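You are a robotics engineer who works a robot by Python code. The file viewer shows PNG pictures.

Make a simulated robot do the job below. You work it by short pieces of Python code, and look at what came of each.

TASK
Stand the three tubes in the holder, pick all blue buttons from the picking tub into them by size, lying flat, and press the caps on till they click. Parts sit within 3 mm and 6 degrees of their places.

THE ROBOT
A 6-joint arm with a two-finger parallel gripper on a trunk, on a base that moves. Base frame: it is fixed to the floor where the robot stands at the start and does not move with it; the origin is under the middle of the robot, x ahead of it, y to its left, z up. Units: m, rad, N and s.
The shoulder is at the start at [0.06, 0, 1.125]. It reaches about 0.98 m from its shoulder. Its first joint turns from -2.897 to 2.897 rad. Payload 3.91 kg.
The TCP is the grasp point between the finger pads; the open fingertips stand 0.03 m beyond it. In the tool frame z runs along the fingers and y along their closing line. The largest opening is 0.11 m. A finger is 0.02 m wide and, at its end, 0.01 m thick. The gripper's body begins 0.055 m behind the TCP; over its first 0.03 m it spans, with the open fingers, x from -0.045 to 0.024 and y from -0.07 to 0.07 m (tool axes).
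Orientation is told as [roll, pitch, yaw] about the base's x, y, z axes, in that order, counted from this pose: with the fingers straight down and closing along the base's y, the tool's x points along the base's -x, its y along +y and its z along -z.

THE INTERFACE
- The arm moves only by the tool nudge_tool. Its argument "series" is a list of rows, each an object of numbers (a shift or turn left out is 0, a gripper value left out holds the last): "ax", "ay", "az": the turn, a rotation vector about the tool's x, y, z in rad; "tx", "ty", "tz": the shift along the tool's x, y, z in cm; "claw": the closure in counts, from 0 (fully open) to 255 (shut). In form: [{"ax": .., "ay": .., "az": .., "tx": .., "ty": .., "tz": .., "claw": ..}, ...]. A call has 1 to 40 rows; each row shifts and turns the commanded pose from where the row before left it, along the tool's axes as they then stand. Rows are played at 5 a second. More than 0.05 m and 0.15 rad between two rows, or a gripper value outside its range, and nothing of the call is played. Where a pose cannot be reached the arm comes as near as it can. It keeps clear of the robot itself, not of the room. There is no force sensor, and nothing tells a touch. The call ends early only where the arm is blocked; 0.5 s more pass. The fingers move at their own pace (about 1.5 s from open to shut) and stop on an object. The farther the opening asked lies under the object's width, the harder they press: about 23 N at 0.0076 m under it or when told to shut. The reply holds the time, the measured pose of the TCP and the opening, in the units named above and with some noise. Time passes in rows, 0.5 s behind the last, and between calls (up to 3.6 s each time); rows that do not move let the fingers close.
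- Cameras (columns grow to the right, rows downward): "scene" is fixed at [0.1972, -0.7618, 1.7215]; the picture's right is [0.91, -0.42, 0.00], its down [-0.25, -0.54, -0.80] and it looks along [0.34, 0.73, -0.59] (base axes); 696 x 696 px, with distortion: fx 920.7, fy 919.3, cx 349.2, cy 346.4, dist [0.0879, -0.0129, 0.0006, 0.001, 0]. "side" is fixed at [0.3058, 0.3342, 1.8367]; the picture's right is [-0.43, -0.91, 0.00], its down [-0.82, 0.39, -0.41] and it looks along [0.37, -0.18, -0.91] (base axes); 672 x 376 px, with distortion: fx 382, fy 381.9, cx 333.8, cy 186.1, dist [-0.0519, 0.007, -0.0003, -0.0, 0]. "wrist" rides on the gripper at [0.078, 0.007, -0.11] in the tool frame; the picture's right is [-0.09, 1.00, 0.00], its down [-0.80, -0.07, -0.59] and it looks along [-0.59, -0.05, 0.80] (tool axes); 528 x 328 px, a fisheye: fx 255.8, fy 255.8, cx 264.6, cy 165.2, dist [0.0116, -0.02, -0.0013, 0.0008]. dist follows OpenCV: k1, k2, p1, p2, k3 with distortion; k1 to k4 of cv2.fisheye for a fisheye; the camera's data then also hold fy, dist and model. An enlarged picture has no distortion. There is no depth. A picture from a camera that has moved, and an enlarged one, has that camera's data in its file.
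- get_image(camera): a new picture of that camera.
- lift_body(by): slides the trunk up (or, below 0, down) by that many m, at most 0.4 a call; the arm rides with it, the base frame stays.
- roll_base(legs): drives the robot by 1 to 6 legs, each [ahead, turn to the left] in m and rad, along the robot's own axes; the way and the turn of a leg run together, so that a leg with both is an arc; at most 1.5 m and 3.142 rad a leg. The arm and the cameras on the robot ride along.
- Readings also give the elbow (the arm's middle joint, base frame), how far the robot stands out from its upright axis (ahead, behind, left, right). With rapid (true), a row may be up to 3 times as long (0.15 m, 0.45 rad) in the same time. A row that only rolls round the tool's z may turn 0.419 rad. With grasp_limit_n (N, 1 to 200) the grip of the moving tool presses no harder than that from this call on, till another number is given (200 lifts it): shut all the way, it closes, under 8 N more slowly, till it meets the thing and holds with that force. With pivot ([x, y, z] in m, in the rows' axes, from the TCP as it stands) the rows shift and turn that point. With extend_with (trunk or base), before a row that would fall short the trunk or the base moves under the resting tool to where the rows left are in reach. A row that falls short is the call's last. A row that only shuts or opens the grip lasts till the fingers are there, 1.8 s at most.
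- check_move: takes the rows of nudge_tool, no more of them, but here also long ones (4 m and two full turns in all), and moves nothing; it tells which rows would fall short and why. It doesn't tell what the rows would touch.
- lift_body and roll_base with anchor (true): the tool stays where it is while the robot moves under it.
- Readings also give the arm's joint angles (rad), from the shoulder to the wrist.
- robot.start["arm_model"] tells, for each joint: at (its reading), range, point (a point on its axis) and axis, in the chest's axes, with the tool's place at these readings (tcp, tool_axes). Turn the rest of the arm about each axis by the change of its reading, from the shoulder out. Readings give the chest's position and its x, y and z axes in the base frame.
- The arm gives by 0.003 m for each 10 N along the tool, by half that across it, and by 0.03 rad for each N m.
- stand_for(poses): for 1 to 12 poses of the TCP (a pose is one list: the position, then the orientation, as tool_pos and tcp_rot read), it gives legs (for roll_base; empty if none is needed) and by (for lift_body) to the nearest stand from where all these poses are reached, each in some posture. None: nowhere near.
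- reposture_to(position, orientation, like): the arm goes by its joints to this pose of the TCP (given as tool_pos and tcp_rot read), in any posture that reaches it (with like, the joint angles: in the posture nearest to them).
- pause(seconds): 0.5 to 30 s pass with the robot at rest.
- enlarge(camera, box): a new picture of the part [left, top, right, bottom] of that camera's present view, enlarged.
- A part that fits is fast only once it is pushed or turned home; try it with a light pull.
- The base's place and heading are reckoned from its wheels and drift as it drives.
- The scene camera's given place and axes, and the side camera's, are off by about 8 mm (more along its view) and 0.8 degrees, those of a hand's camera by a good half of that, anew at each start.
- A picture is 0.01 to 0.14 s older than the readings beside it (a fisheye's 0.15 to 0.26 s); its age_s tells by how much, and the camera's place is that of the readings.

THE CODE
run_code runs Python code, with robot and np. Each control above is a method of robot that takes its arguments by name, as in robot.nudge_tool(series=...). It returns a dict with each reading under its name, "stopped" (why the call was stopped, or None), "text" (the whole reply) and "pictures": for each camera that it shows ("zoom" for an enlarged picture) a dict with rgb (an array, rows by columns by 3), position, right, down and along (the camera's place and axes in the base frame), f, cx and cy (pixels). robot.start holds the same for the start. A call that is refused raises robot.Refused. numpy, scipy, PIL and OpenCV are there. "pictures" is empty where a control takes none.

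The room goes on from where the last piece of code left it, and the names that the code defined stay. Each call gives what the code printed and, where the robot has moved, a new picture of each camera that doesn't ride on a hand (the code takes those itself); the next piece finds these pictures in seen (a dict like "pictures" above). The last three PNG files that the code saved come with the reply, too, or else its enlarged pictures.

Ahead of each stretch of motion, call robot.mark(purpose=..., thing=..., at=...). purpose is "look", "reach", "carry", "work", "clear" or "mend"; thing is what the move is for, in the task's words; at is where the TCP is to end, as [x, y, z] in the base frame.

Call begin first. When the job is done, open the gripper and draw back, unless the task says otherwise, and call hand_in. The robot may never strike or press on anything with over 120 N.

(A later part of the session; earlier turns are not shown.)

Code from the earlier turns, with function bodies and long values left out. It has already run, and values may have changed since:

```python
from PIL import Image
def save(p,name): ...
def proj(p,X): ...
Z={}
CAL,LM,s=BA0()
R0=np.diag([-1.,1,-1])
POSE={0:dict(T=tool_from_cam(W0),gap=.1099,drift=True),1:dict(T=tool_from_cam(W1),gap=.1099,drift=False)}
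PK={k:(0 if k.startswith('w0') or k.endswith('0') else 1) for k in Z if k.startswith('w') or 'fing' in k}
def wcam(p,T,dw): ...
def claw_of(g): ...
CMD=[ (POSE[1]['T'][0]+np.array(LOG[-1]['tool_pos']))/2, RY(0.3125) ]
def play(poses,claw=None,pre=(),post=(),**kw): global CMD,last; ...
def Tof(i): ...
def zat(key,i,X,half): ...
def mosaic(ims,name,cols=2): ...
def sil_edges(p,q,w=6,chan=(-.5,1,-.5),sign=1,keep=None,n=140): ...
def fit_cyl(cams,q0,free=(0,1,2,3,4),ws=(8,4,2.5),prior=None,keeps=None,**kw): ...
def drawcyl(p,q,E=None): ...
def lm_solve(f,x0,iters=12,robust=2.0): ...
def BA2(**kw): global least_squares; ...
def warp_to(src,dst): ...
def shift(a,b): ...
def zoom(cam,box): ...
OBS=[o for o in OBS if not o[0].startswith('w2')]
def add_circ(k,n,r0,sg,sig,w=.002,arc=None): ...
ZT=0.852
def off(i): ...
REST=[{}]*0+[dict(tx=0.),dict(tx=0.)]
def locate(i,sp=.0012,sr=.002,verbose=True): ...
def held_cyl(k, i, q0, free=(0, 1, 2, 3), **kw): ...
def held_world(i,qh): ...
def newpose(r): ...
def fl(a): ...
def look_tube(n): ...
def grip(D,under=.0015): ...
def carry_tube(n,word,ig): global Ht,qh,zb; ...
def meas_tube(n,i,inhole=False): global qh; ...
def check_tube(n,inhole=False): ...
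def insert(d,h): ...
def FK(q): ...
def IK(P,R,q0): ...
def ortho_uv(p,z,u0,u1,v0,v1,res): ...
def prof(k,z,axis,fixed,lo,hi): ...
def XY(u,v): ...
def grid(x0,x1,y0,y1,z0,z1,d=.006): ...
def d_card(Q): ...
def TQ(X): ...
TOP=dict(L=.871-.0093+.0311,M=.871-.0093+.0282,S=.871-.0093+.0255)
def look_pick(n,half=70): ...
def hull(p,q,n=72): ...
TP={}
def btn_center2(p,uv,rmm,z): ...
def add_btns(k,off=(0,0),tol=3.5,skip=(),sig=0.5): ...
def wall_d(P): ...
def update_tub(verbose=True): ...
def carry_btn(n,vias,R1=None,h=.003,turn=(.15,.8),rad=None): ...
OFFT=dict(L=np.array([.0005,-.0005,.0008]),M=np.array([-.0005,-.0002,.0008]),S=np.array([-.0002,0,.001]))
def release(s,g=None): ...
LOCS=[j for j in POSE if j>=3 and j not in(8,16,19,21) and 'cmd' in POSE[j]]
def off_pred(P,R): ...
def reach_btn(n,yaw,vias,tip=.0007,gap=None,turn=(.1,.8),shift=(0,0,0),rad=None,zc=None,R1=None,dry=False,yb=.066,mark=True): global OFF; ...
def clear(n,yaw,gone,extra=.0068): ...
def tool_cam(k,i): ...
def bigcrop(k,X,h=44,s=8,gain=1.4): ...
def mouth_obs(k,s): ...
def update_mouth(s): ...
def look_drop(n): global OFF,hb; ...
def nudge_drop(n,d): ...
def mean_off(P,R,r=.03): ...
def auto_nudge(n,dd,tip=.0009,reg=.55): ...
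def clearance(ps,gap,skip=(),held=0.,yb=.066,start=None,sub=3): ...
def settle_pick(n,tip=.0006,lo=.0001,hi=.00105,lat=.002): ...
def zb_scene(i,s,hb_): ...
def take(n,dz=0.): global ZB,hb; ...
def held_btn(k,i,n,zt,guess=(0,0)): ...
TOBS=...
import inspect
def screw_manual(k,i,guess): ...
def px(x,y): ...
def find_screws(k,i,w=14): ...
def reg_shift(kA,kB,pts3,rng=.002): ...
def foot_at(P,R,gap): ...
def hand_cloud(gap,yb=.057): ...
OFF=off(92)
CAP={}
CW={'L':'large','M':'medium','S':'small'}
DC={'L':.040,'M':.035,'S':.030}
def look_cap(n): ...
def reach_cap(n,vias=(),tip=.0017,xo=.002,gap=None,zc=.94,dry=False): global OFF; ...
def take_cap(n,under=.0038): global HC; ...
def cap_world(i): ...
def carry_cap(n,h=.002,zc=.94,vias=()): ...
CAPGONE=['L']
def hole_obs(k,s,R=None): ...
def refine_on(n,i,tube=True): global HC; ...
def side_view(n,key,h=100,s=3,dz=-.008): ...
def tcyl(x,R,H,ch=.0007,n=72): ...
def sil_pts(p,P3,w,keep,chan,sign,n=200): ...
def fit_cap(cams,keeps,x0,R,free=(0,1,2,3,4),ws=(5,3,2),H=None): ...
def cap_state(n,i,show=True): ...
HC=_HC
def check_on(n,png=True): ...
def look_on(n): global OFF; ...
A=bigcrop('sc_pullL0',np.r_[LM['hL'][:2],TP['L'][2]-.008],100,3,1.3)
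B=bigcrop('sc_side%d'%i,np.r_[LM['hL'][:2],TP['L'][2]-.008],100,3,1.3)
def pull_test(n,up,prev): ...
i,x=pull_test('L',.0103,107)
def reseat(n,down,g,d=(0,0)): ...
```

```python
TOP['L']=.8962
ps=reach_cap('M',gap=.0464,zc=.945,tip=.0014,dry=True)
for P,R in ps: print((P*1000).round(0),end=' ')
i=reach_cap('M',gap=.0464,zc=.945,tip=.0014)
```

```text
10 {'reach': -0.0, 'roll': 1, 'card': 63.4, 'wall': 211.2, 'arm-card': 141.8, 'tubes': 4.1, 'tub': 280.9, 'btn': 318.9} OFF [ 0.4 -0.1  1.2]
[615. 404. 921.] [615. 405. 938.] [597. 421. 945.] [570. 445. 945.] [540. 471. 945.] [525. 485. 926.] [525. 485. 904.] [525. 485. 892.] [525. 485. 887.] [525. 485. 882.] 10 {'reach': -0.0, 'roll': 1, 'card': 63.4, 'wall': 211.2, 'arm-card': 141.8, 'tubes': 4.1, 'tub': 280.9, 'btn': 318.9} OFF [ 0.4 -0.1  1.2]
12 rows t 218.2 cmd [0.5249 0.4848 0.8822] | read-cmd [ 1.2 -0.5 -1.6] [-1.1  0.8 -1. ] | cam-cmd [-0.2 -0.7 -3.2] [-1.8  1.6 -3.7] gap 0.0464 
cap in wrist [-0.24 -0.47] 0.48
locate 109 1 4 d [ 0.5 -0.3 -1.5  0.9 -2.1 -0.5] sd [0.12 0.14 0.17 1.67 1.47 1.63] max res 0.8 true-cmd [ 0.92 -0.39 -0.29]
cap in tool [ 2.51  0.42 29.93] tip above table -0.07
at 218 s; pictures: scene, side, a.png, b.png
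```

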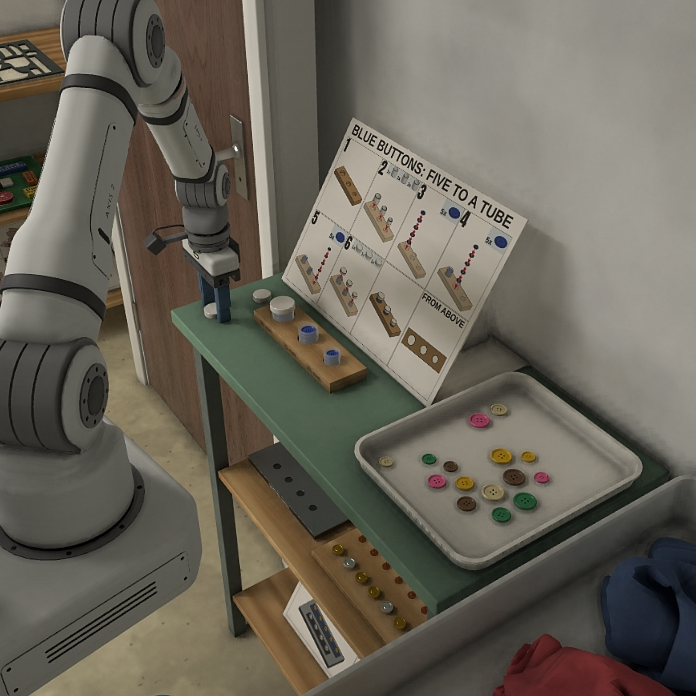

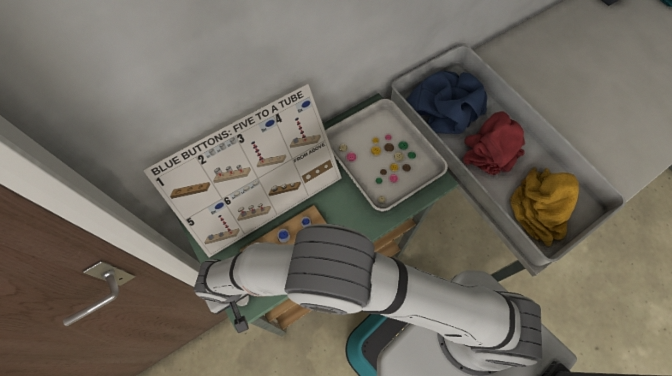

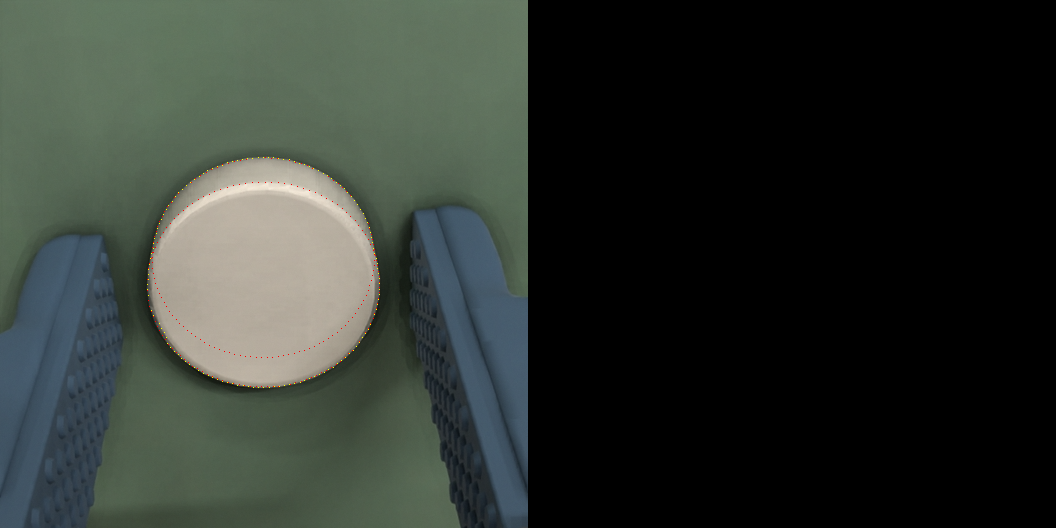

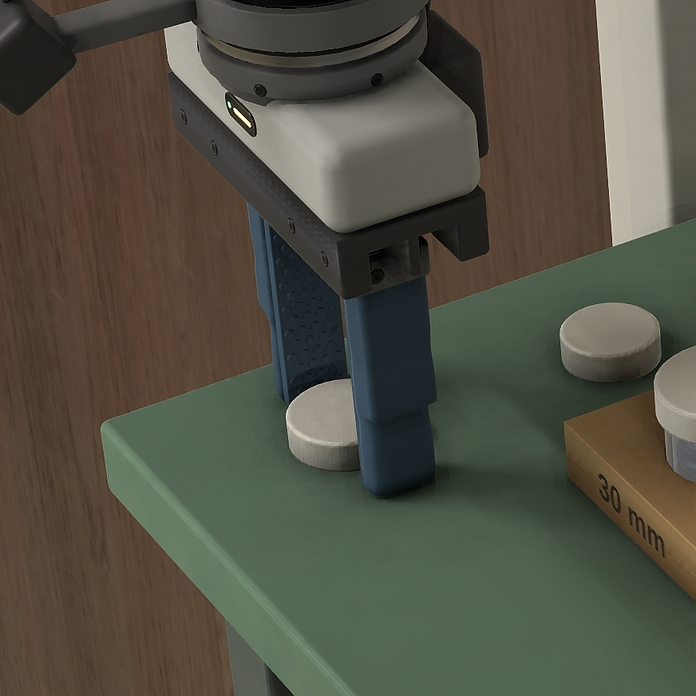

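```python
def take_cap2(n,dz=0.):
    global HC
    c2=claw_of(DC[n]-.0078)
    if dz: r=play([(CMD[0]+[0,0,dz],CMD[1].copy())],claw=c2-25,post=[dict(claw=c2-9),dict(claw=c2),dict(tx=0.)])
    else: r=play([],post=[dict(claw=c2-17),dict(claw=c2-9),dict(claw=c2),dict(tx=0.)])
    i=newpose(r); T=Tof(i); k='w%d_c'%i; zat(k,i,np.r_[CAP[n][:2],ZT+.005],62); zat('sc_g%d'%i,i,T[0],62); TOBS.extend(find_screws('sc_g%d'%i,i))
    for m in 'LMS':
        if m in CAPGONE or m==n: continue
        u=proj(wcam(POSE[i]['w'],Tof(i),CAL['wrist']),LM['cap'+m])[0]
        if 40<u[0]<490 and 25<u[1]<200: zat('w%d_%s'%(i,m),i,LM['cap'+m],50); add_circ('w%d_%s'%(i,m),'cap'+m,DC[m]/2-.0001,-1,1.2,w=.0022)
    locate(i); T=Tof(i)
    q0=np.r_[(R0@T[1].T@(np.r_[CAP[n][:2],ZT]-T[0])),0,CAP[n][4]]; q0[3]=q0[2]+CAP[n][3]-ZT; q0[1]=0
    HC,e,im=held_cyl(k,i,q0,free=(0,1),chan=(1,0,-.3),sign=-1,ws=(10,5,3)); print('held cap',(HC*1000).round(2),round(e,2),'expected x',round(q0[0]*1000,2))
    mosaic([im],'a.png'); save(Z['sc_g%d'%i],'b.png'); CAPGONE.append(n); return r
r=take_cap2('M',dz=.001)
```

```text
4 rows t 219.5 cmd [0.5249 0.4848 0.8832] | read-cmd [ 2.3  0.4 -3.1] [-1.1  0.8 -1. ] | cam-cmd [ 1.  -0.7 -2.1] [-0.6  0.8 -3.6] gap 0.0342 
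locate 110 0 4 d [ 0.4 -0.8 -1.1  0.3  0.  -0.3] sd [0.29 1.02 0.64 1.69 1.98 1.63] max res 0.2 true-cmd [ 0.76 -0.82  0.04]
held cap [ -2.19   0.04 -31.27 -22.52  17.5 ] 0.52 expected x -2.24
at 220 s; pictures: scene, side, a.png, b.png
```

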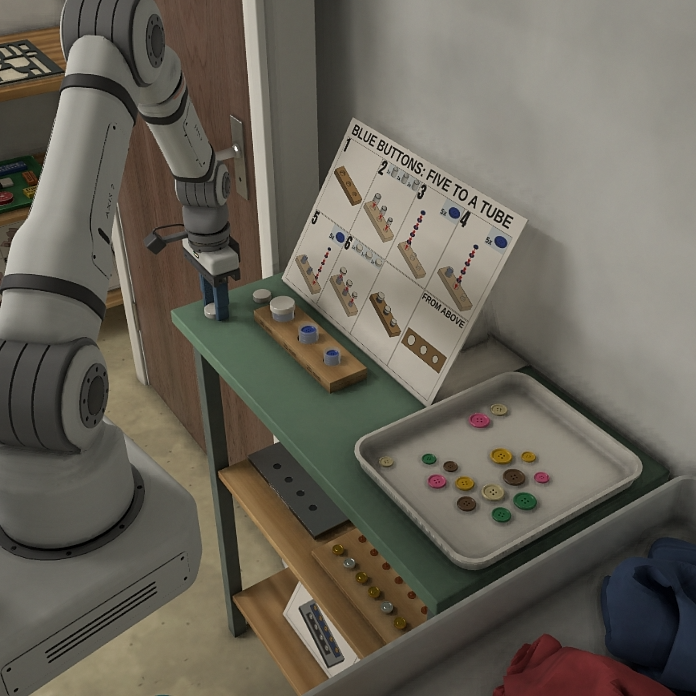

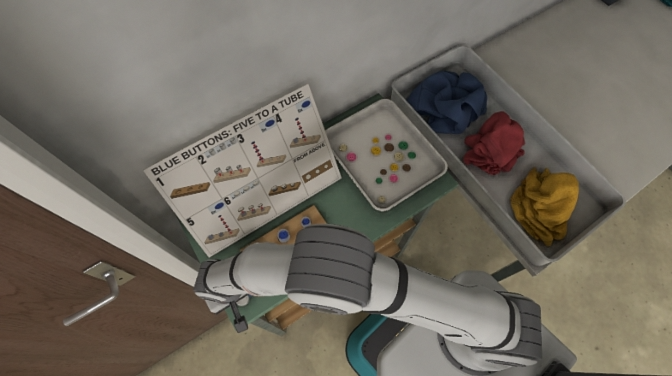

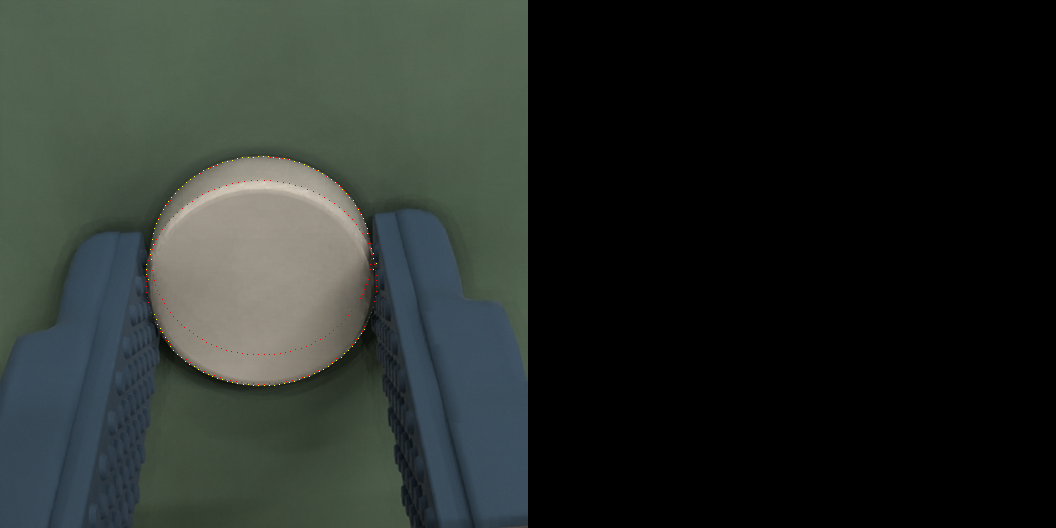

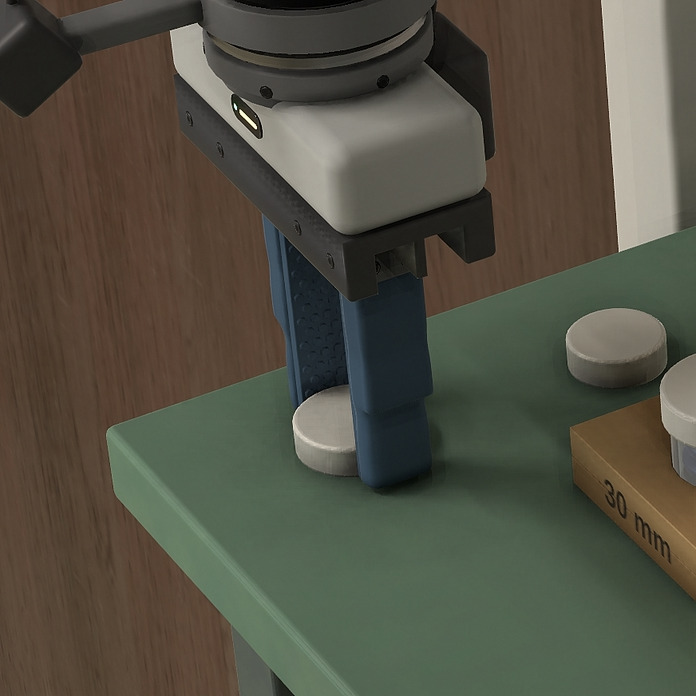

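```python
TP['M'][:2]=update_mouth('M'); print(TP['M'])
print([(j,(off(j)*1000).round(1).tolist()) for j in LOCS if np.linalg.norm(POSE[j]['cmd'][0][:2]-TP['M'][:2])<.02])
OFFT['M']=np.array([-.0004,.0003,.0001])
r=carry_cap('M',h=.0022,zc=.945)
i,x=check_on('M'); LOCS.append(i)
```

```text
mouth M moved [0.02 0.03] 0.24
[0.62663992 0.32898609 0.89026577]
[(10, [-1.3, -0.2, 0.9]), (11, [-0.2, -0.2, 0.6]), (42, [-0.1, 0.8, 0.1]), (43, [-1.2, 0.1, 0.8]), (44, [-0.8, -0.4, 0.8]), (45, [-0.6, 0.1, 1.4]), (49, [-1.5, 0.5, -0.1]), (50, [-1.5, 0.6, 0.4]), (54, [-0.3, 1.1, 0.7]), (55, [-0.2, 1.2, 0.9]), (59, [0.2, 2.1, -0.5]), (60, [-0.1, 1.2, -0.7]), (64, [-0.9, 0.3, 0.4])]
11 {'reach': -0.0, 'roll': 1, 'card': 59.6, 'wall': 208.5, 'arm-card': 137.9, 'tubes': 3.9, 'tub': 210.3, 'btn': 249.8}
[525. 485. 889.] [525. 485. 902.] [525. 485. 924.] [533. 473. 945.] [554. 441. 945.] [576. 408. 945.] [598. 376. 945.] [615. 350. 945.] [628. 331. 943.] [629. 329. 930.] [629. 329. 924.] 13 rows t 222.2 cmd [0.6292 0.329  0.9236] | read-cmd [ 0.3 -0.7 -3.8] [-1.1  0.8 -1. ] | cam-cmd [-1.1 -0.9 -2.7] [-1.3  0.3 -4.9] gap 0.0342 
w111_S capS [ 0.02 -0.02  0.  ] D 29.97 0.082
locate 111 2 4 d [-0.5 -0.6  0.6  0.9 -0.4  0.2] sd [0.11 0.16 0.17 1.2  1.15 1.28] max res 0.4 true-cmd [-0.87 -0.34 -1.24]
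cap by hand pose [-0.48 -0.64  0.86]
111 cap bottom centre - TP [-0.61 -0.78  1.61] tilt deg [-0.3 -2.2] 0.24 | tube dx(scene) 0.03 21 0.0
at 222 s; pictures: scene, side, a.png
```

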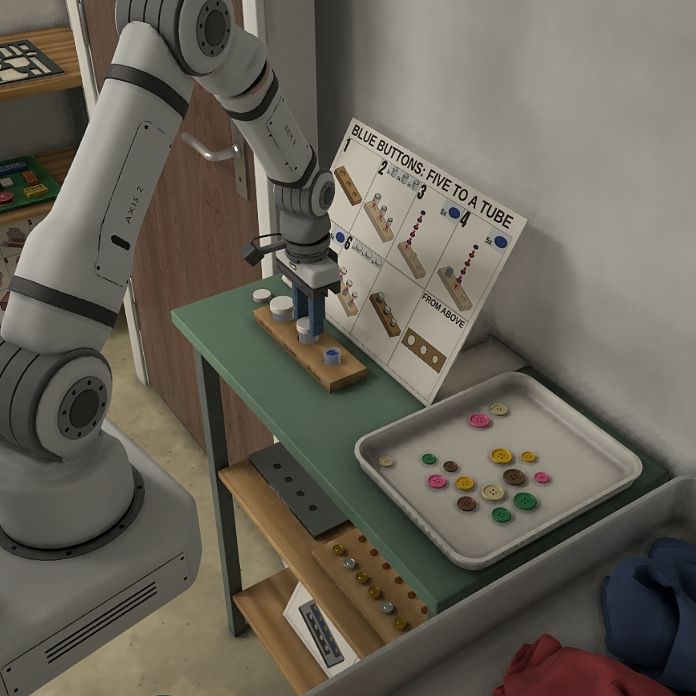

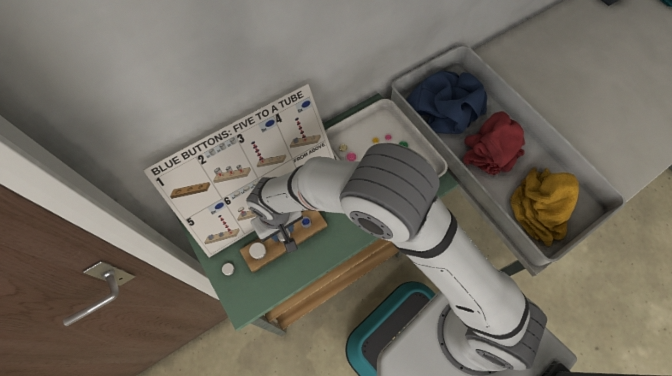

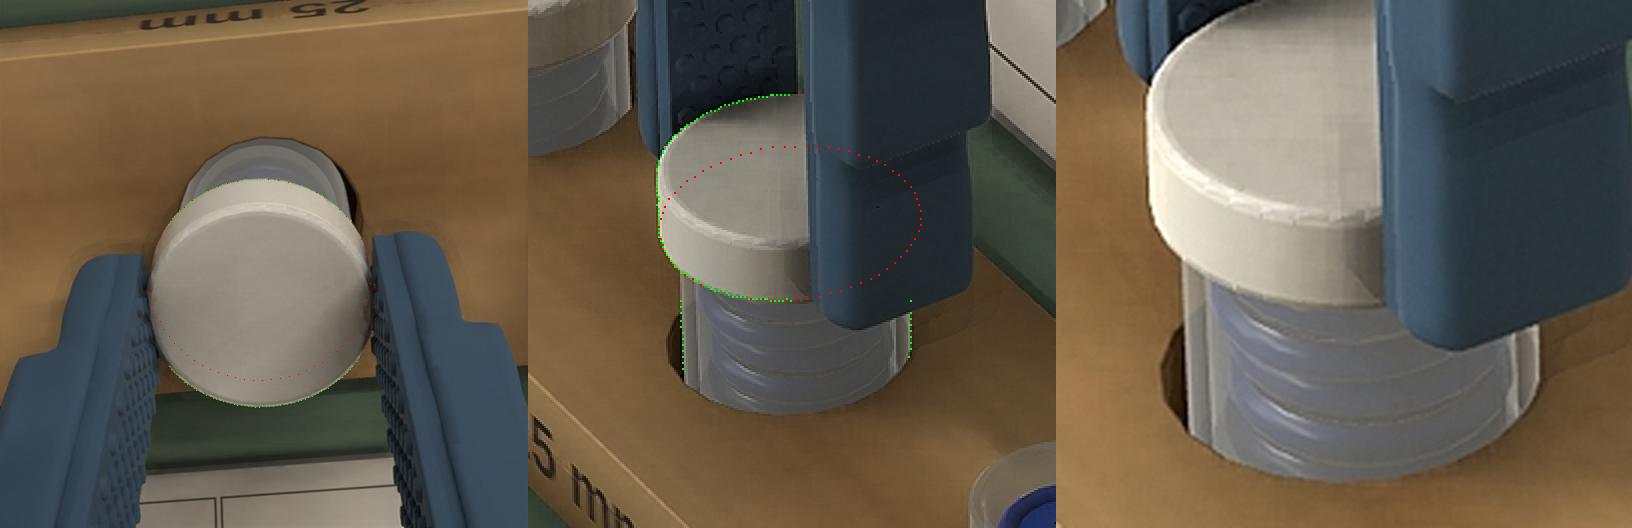

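```python
c=CMD[0].copy(); R1=CMD[1].copy()
robot.mark(purpose='work',thing='medium cap',at=fl(c+OFFT['M']+[0,0,-.009]))
d=np.array([.00032,.0004,0])
r=play([(c+d+[0,0,-.0001],R1),(c+d+[0,0,-.0014],R1),(c+d+[0,0,-.0028],R1),(c+d+[0,0,-.0042],R1)],post=REST)
i,x=check_on('M')
```

```text
6 rows t 223.5 cmd [0.6295 0.3294 0.9194] | read-cmd [ 1.4  0.  -1.8] [-1.1  0.8 -1. ] | cam-cmd [-2.2  1.4 -1.5] [ 0.6  0.4 -2.6] gap 0.0342 
w112_S capS [-0.54  0.04  0.  ] D 30.08 0.093
locate 112 2 4 d [-0.2  0.1  0.   0.2 -3.1 -1. ] sd [0.11 0.15 0.17 1.19 1.22 1.29] max res 0.7 true-cmd [-0.6   0.35 -0.25]
cap by hand pose [ 0.19  0.46 -2.35]
112 cap bottom centre - TP [ 0.05  0.36 -1.58] tilt deg [-0.  -2.5] 0.25 | tube dx(scene) -0.19 21 0.03
at 224 s; pictures: scene, side, a.png
```

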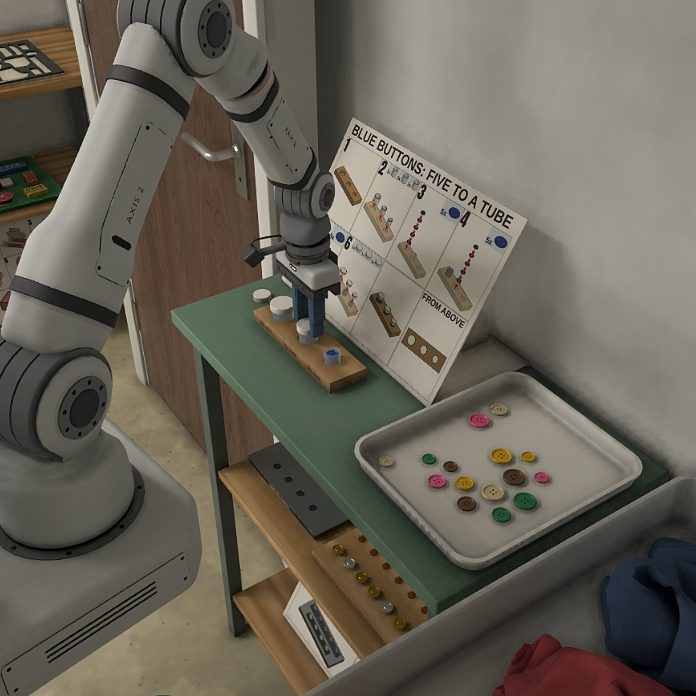

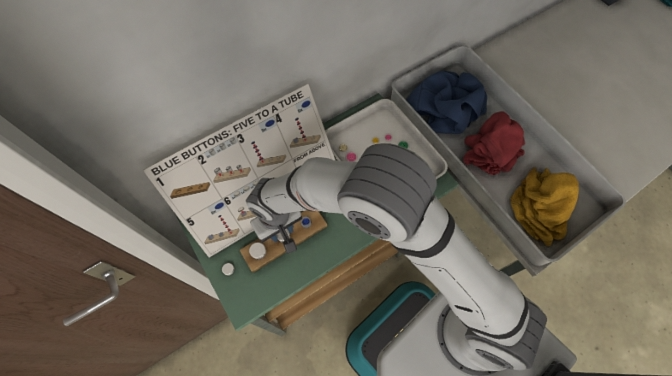

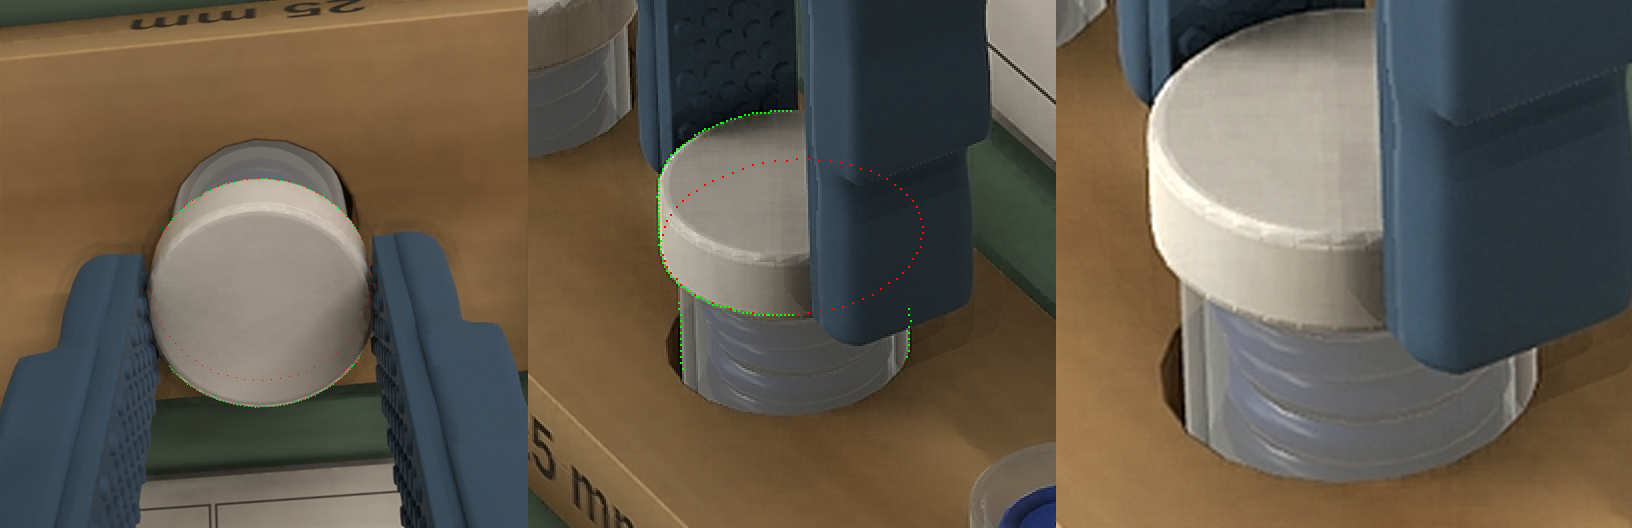

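```python
c=CMD[0].copy(); R1=CMD[1].copy(); d=np.array([-.0003,0.,0])
r=play([(c+d+[0,0,-z],R1) for z in (.002,.0045,.007,.0095,.012,.014)],post=REST)
i,x=check_on('M'); iPM=i
```

```text
8 rows t 225.2 cmd [0.6292 0.3294 0.9054] | read-cmd [0.5 1.9 5. ] [-0.8 -1.1 -1. ] | cam-cmd [-0.1 -0.3  5.6] [-0.7 -1.3 -3.4] gap 0.0342 
w113_S capS [-0.12 -0.26  0.  ] D 30.15 0.079
locate 113 2 4 d [-0.1  0.5  0.1  0.6 -1.6  0.3] sd [0.11 0.15 0.16 1.19 1.22 1.28] max res 0.7 true-cmd [-0.48  0.84  6.79]
cap by hand pose [ 0.02  0.94 -9.31]
113 cap bottom centre - TP [-0.39  0.78 -7.64] tilt deg [-0.7  2. ] 0.26 | tube dx(scene) -0.28 18 0.01
at 225 s; pictures: scene, side, a.png
```

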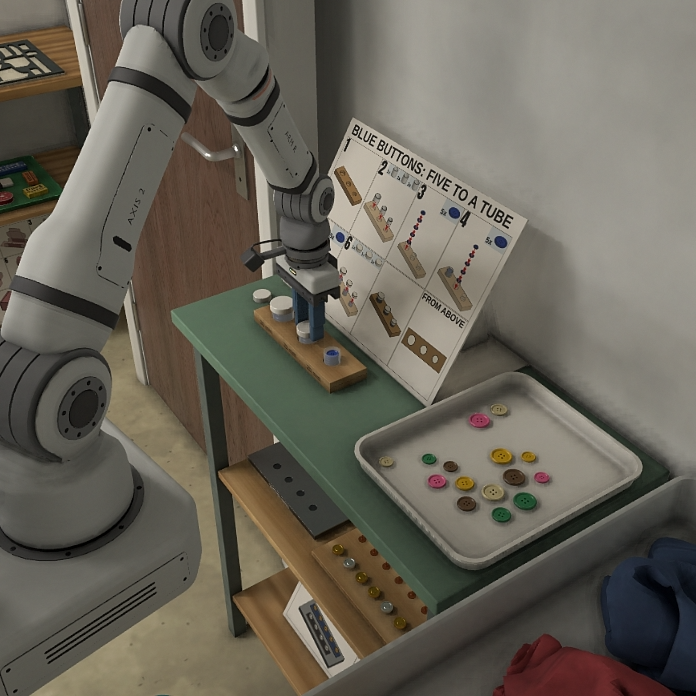

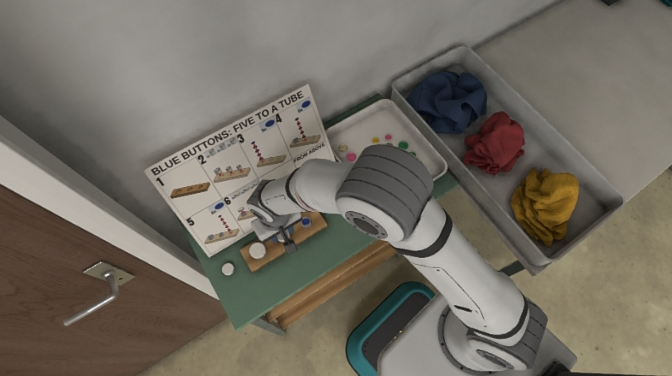

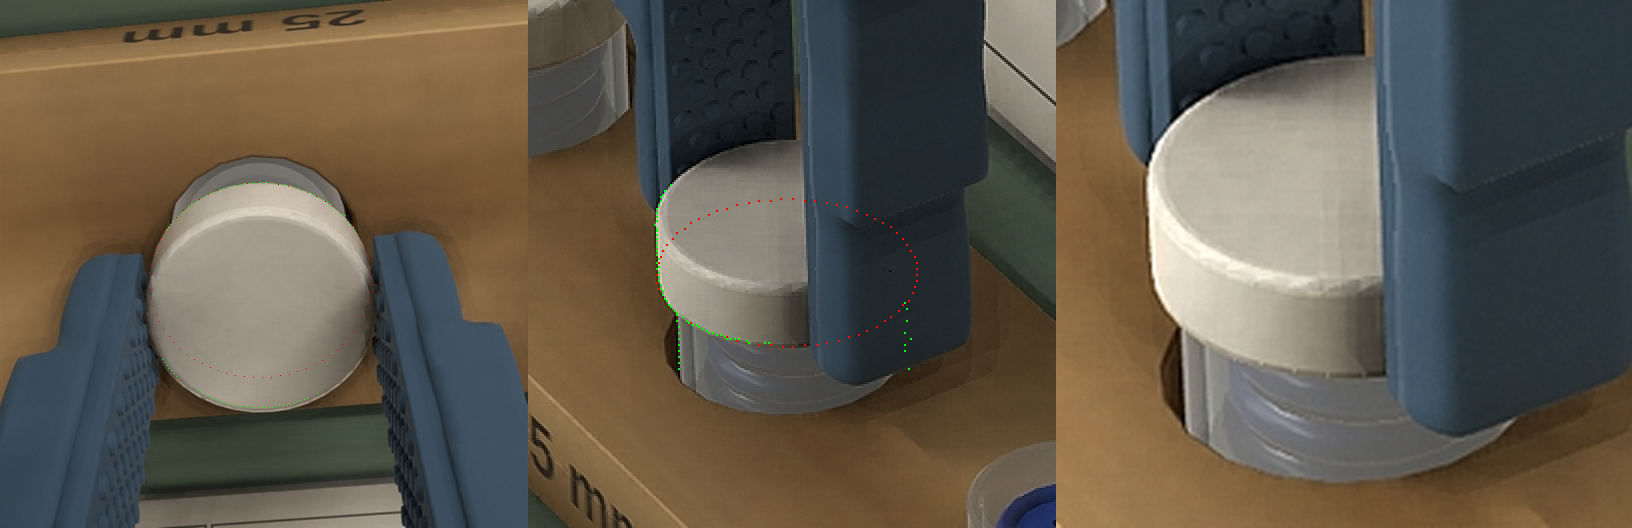

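```python
HC[2:4]+=.0022
x,im=cap_state('M',113); Image.fromarray(im).save('a.png')
```

```text
113 cap bottom centre - TP [-0.22  0.78 -6.84] tilt deg [-0.9 -2.1] 0.25 | tube dx(scene) -0.28 18 0.01
at 225 s; pictures: a.png
```

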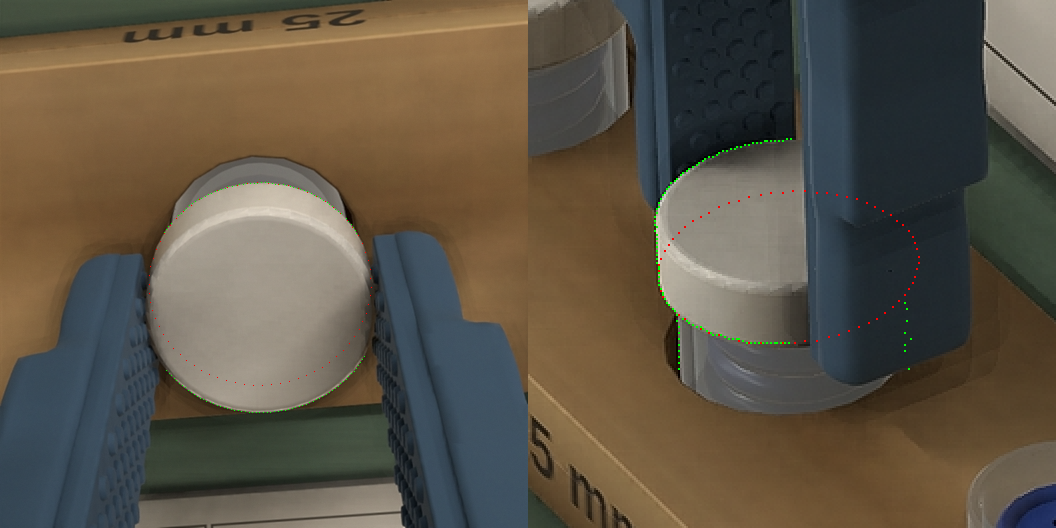

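```python
i,x=pull_test('M',.0098,113)
```

```text
6 rows t 226.5 cmd [0.6292 0.3294 0.9152] | read-cmd [ 0.3 -0.9 -1.8] [ 1.   0.1 -2. ] | cam-cmd [-0.5 -1.2 -1.4] [-0.2  0.7 -4. ] gap 0.0342 
w114_S capS [0.07 0.17 0.  ] D 30.11 0.096
locate 114 2 4 d [-0.2 -0.1 -0.1 -0.4 -0.   0.1] sd [0.11 0.15 0.16 1.19 1.18 1.28] max res 0.2 true-cmd [-0.63  0.18 -0.32]
cap by hand pose [-0.23  0.29 -4.42]
114 cap bottom centre - TP [-0.4   0.12 -4.14] tilt deg [-0.9 -2.1] 0.24 | tube dx(scene) -0.23 17 0.1
at 227 s; pictures: scene, side, a.png, b.png
```

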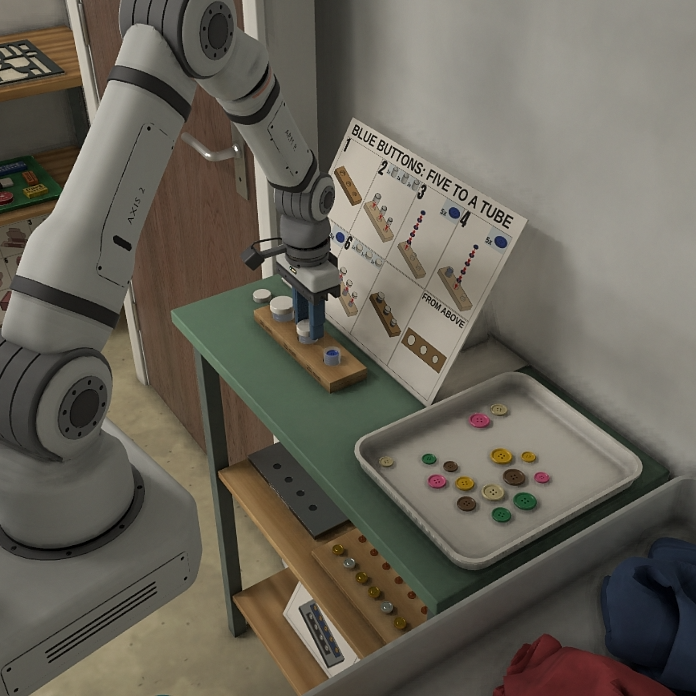

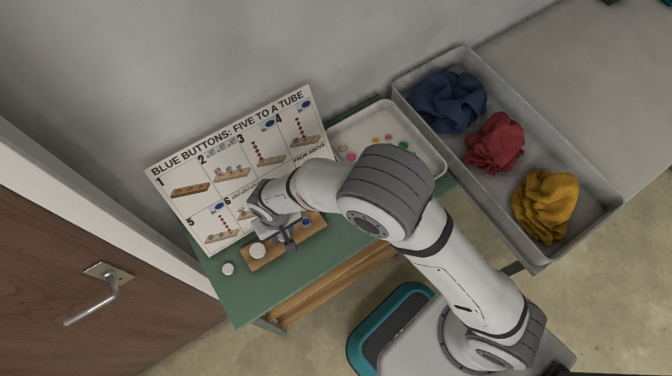

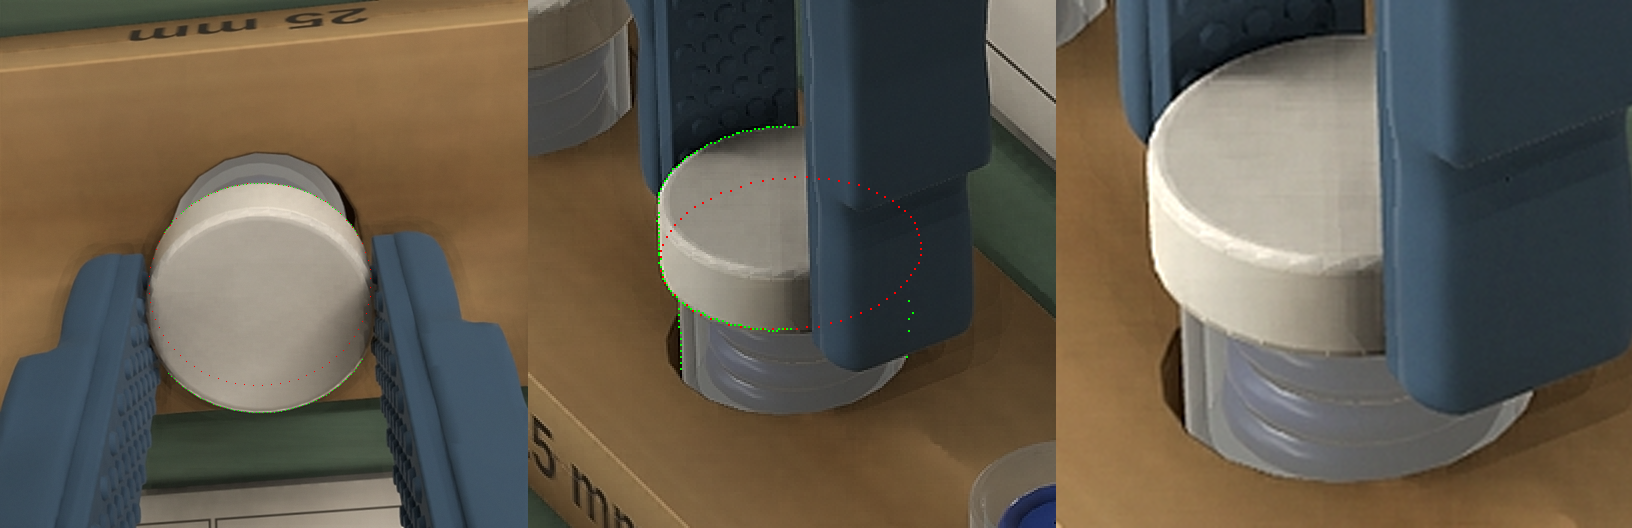

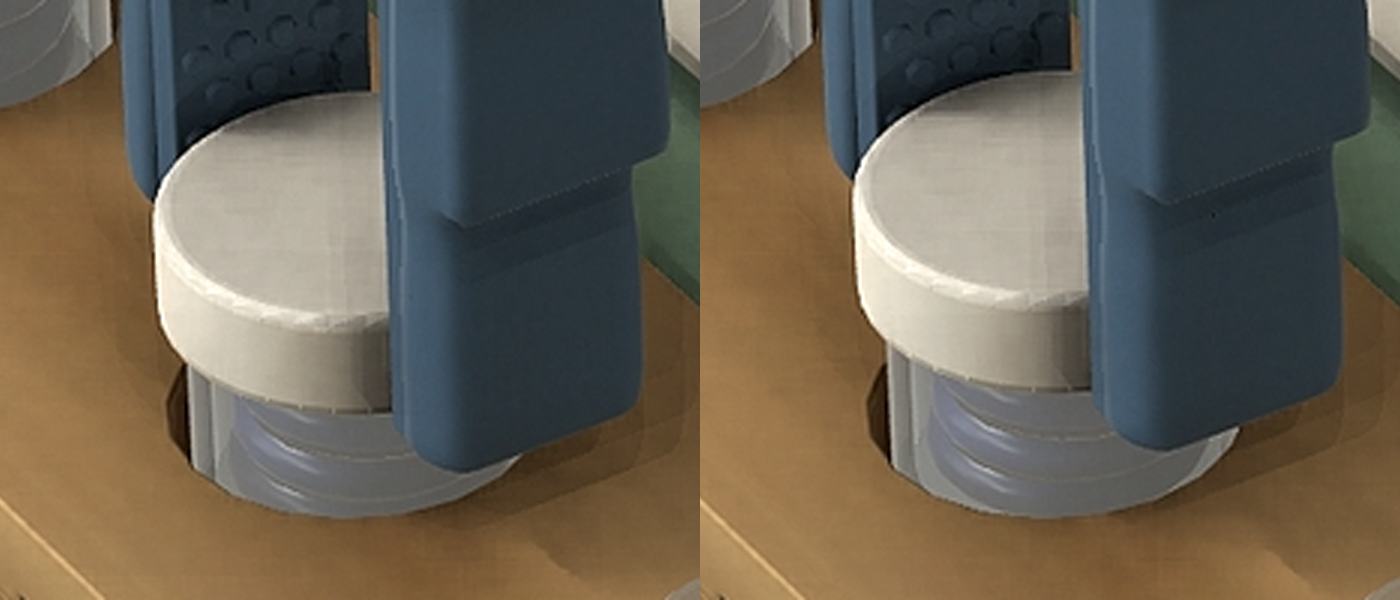

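```python
reseat('M',.0031,.0413,d=(-.0005,.0004)); TOP['M']=.893
```

```text
4 rows t 227.4 cmd [0.6287 0.3298 0.9121] | read-cmd [ 0.1 -0.7 -1.9] [ 1.3 -1.8 -2. ] | cam-cmd [-0.8  0.8 -0.9] [-1.5  0.5 -4.8] gap 0.0342 
2 rows t 228.2 cmd [0.6287 0.3298 0.9121] | read-cmd [ 0.1 -0.6 -2.1] [-1.  -0.1 -2. ] | cam-cmd [-0.7  0.9 -1.1] [-1.7  0.7 -4.7] gap 0.041
at 228 s; pictures: scene, side, a.png
```

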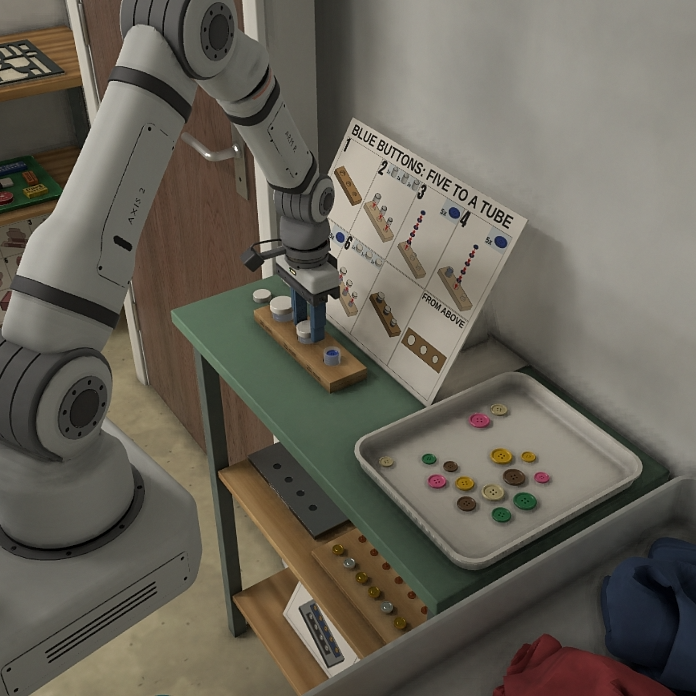

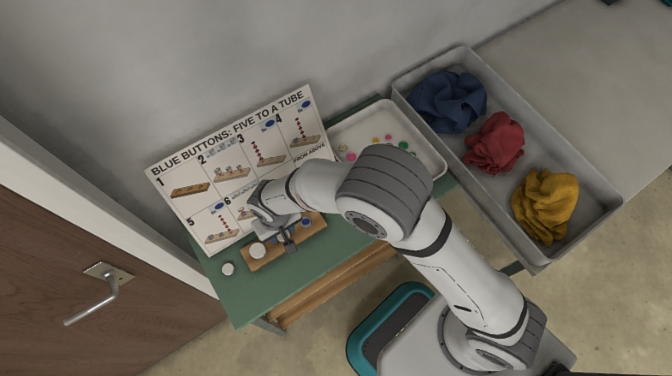

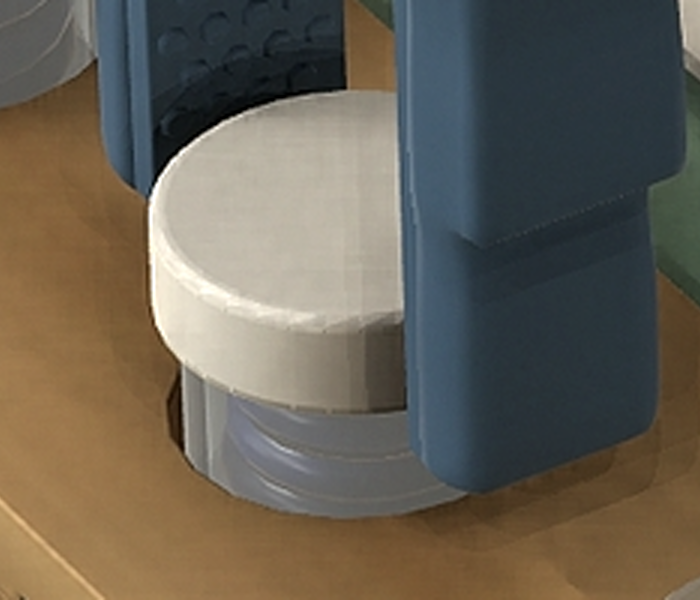

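```python
ps=reach_cap('S',gap=.041,zc=.945,tip=.0024,dry=True)
for P,R in ps: print((P*1000).round(0),end=' ')
src=inspect.getsource(reach_cap).replace("cl['tubes']>4","cl['tubes']>3"); exec(src)
i=reach_cap('S',gap=.041,zc=.945,tip=.0024)
```

```text
11 {'reach': -0.0, 'roll': 1, 'card': 38.9, 'wall': 202.0, 'arm-card': 111.8, 'tubes': 4.7, 'tub': 208.5, 'btn': 248.0} OFF [ 0.4 -0.2  0.5]
[629. 330. 920.] [629. 330. 937.] [626. 354. 945.] [622. 391. 945.] [618. 430. 945.] [614. 470. 945.] [611. 493. 928.] [611. 493. 906.] [611. 493. 893.] [611. 493. 888.] [611. 493. 884.] 11 {'reach': -0.0, 'roll': 1, 'card': 38.9, 'wall': 202.0, 'arm-card': 111.8, 'tubes': 4.7, 'tub': 208.5, 'btn': 248.0} OFF [ 0.4 -0.2  0.5]
13 rows t 230.9 cmd [0.611  0.4934 0.8839] | read-cmd [ 1.7  0.1 -2.3] [-1.  -0.1 -2. ] | cam-cmd [ 0.5  0.8 -1. ] [-1.3 -1.4 -2.4] gap 0.041 
cap in wrist [ 0.17 -0.16] 0.49
locate 115 1 4 d [ 0.3 -0.3 -0.9  0.2  0.6 -0.3] sd [0.13 0.14 0.17 1.67 1.41 1.66] max res 0.4 true-cmd [ 0.61 -0.51 -0.36]
cap in tool [ 2.21  0.37 31.53] tip above table 1.53
at 231 s; pictures: scene, side, a.png, b.png
```

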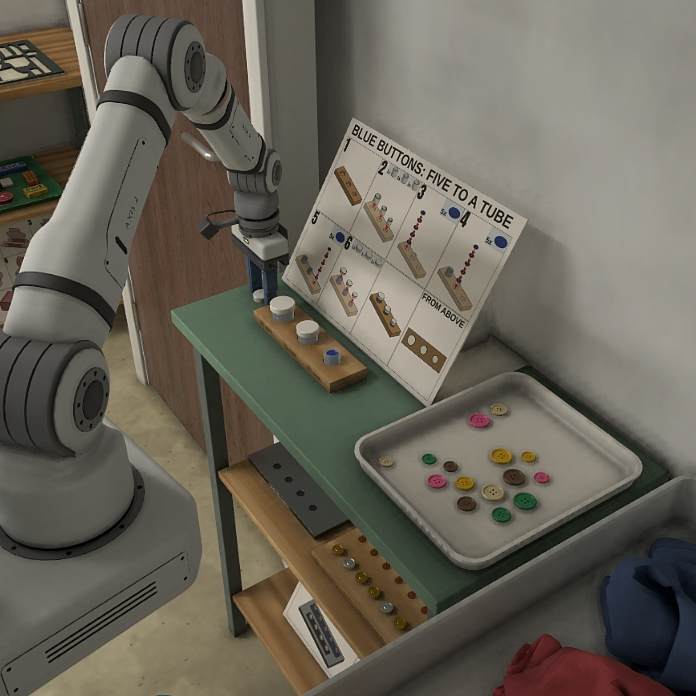

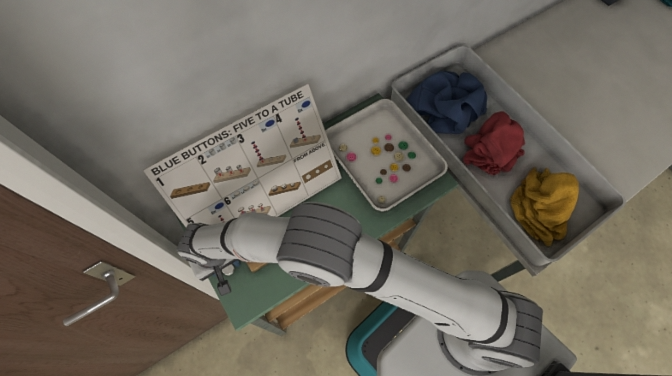

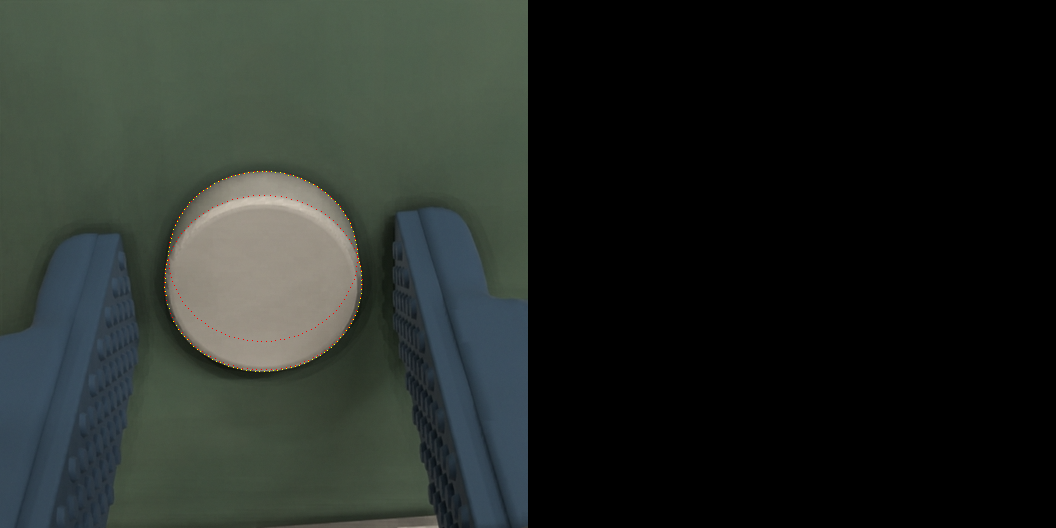

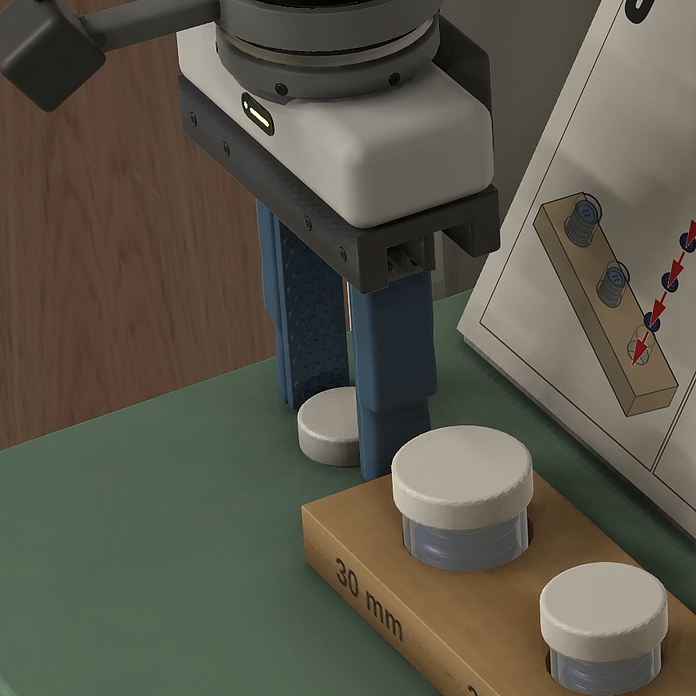

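```python
OFF=off(115)
r=take_cap2('S')
```

```text
4 rows t 232.5 cmd [0.611  0.4934 0.8839] | read-cmd [ 0.7  0.8 -0.8] [-1.  -0.1 -2. ] | cam-cmd [-0.3  0.1 -0.3] [-0.9  1.9 -2.9] gap 0.0291 
locate 116 0 4 d [-0.6  0.6  0.6 -0.1 -0.1 -0.3] sd [0.34 1.   0.62 1.69 1.98 1.66] max res 0.2 true-cmd [0.01 0.09 0.23]
held cap [-2.200e+00  1.000e-02 -3.213e+01 -2.347e+01  1.503e+01] 0.46 expected x -1.67
at 233 s; pictures: scene, side, a.png, b.png
```

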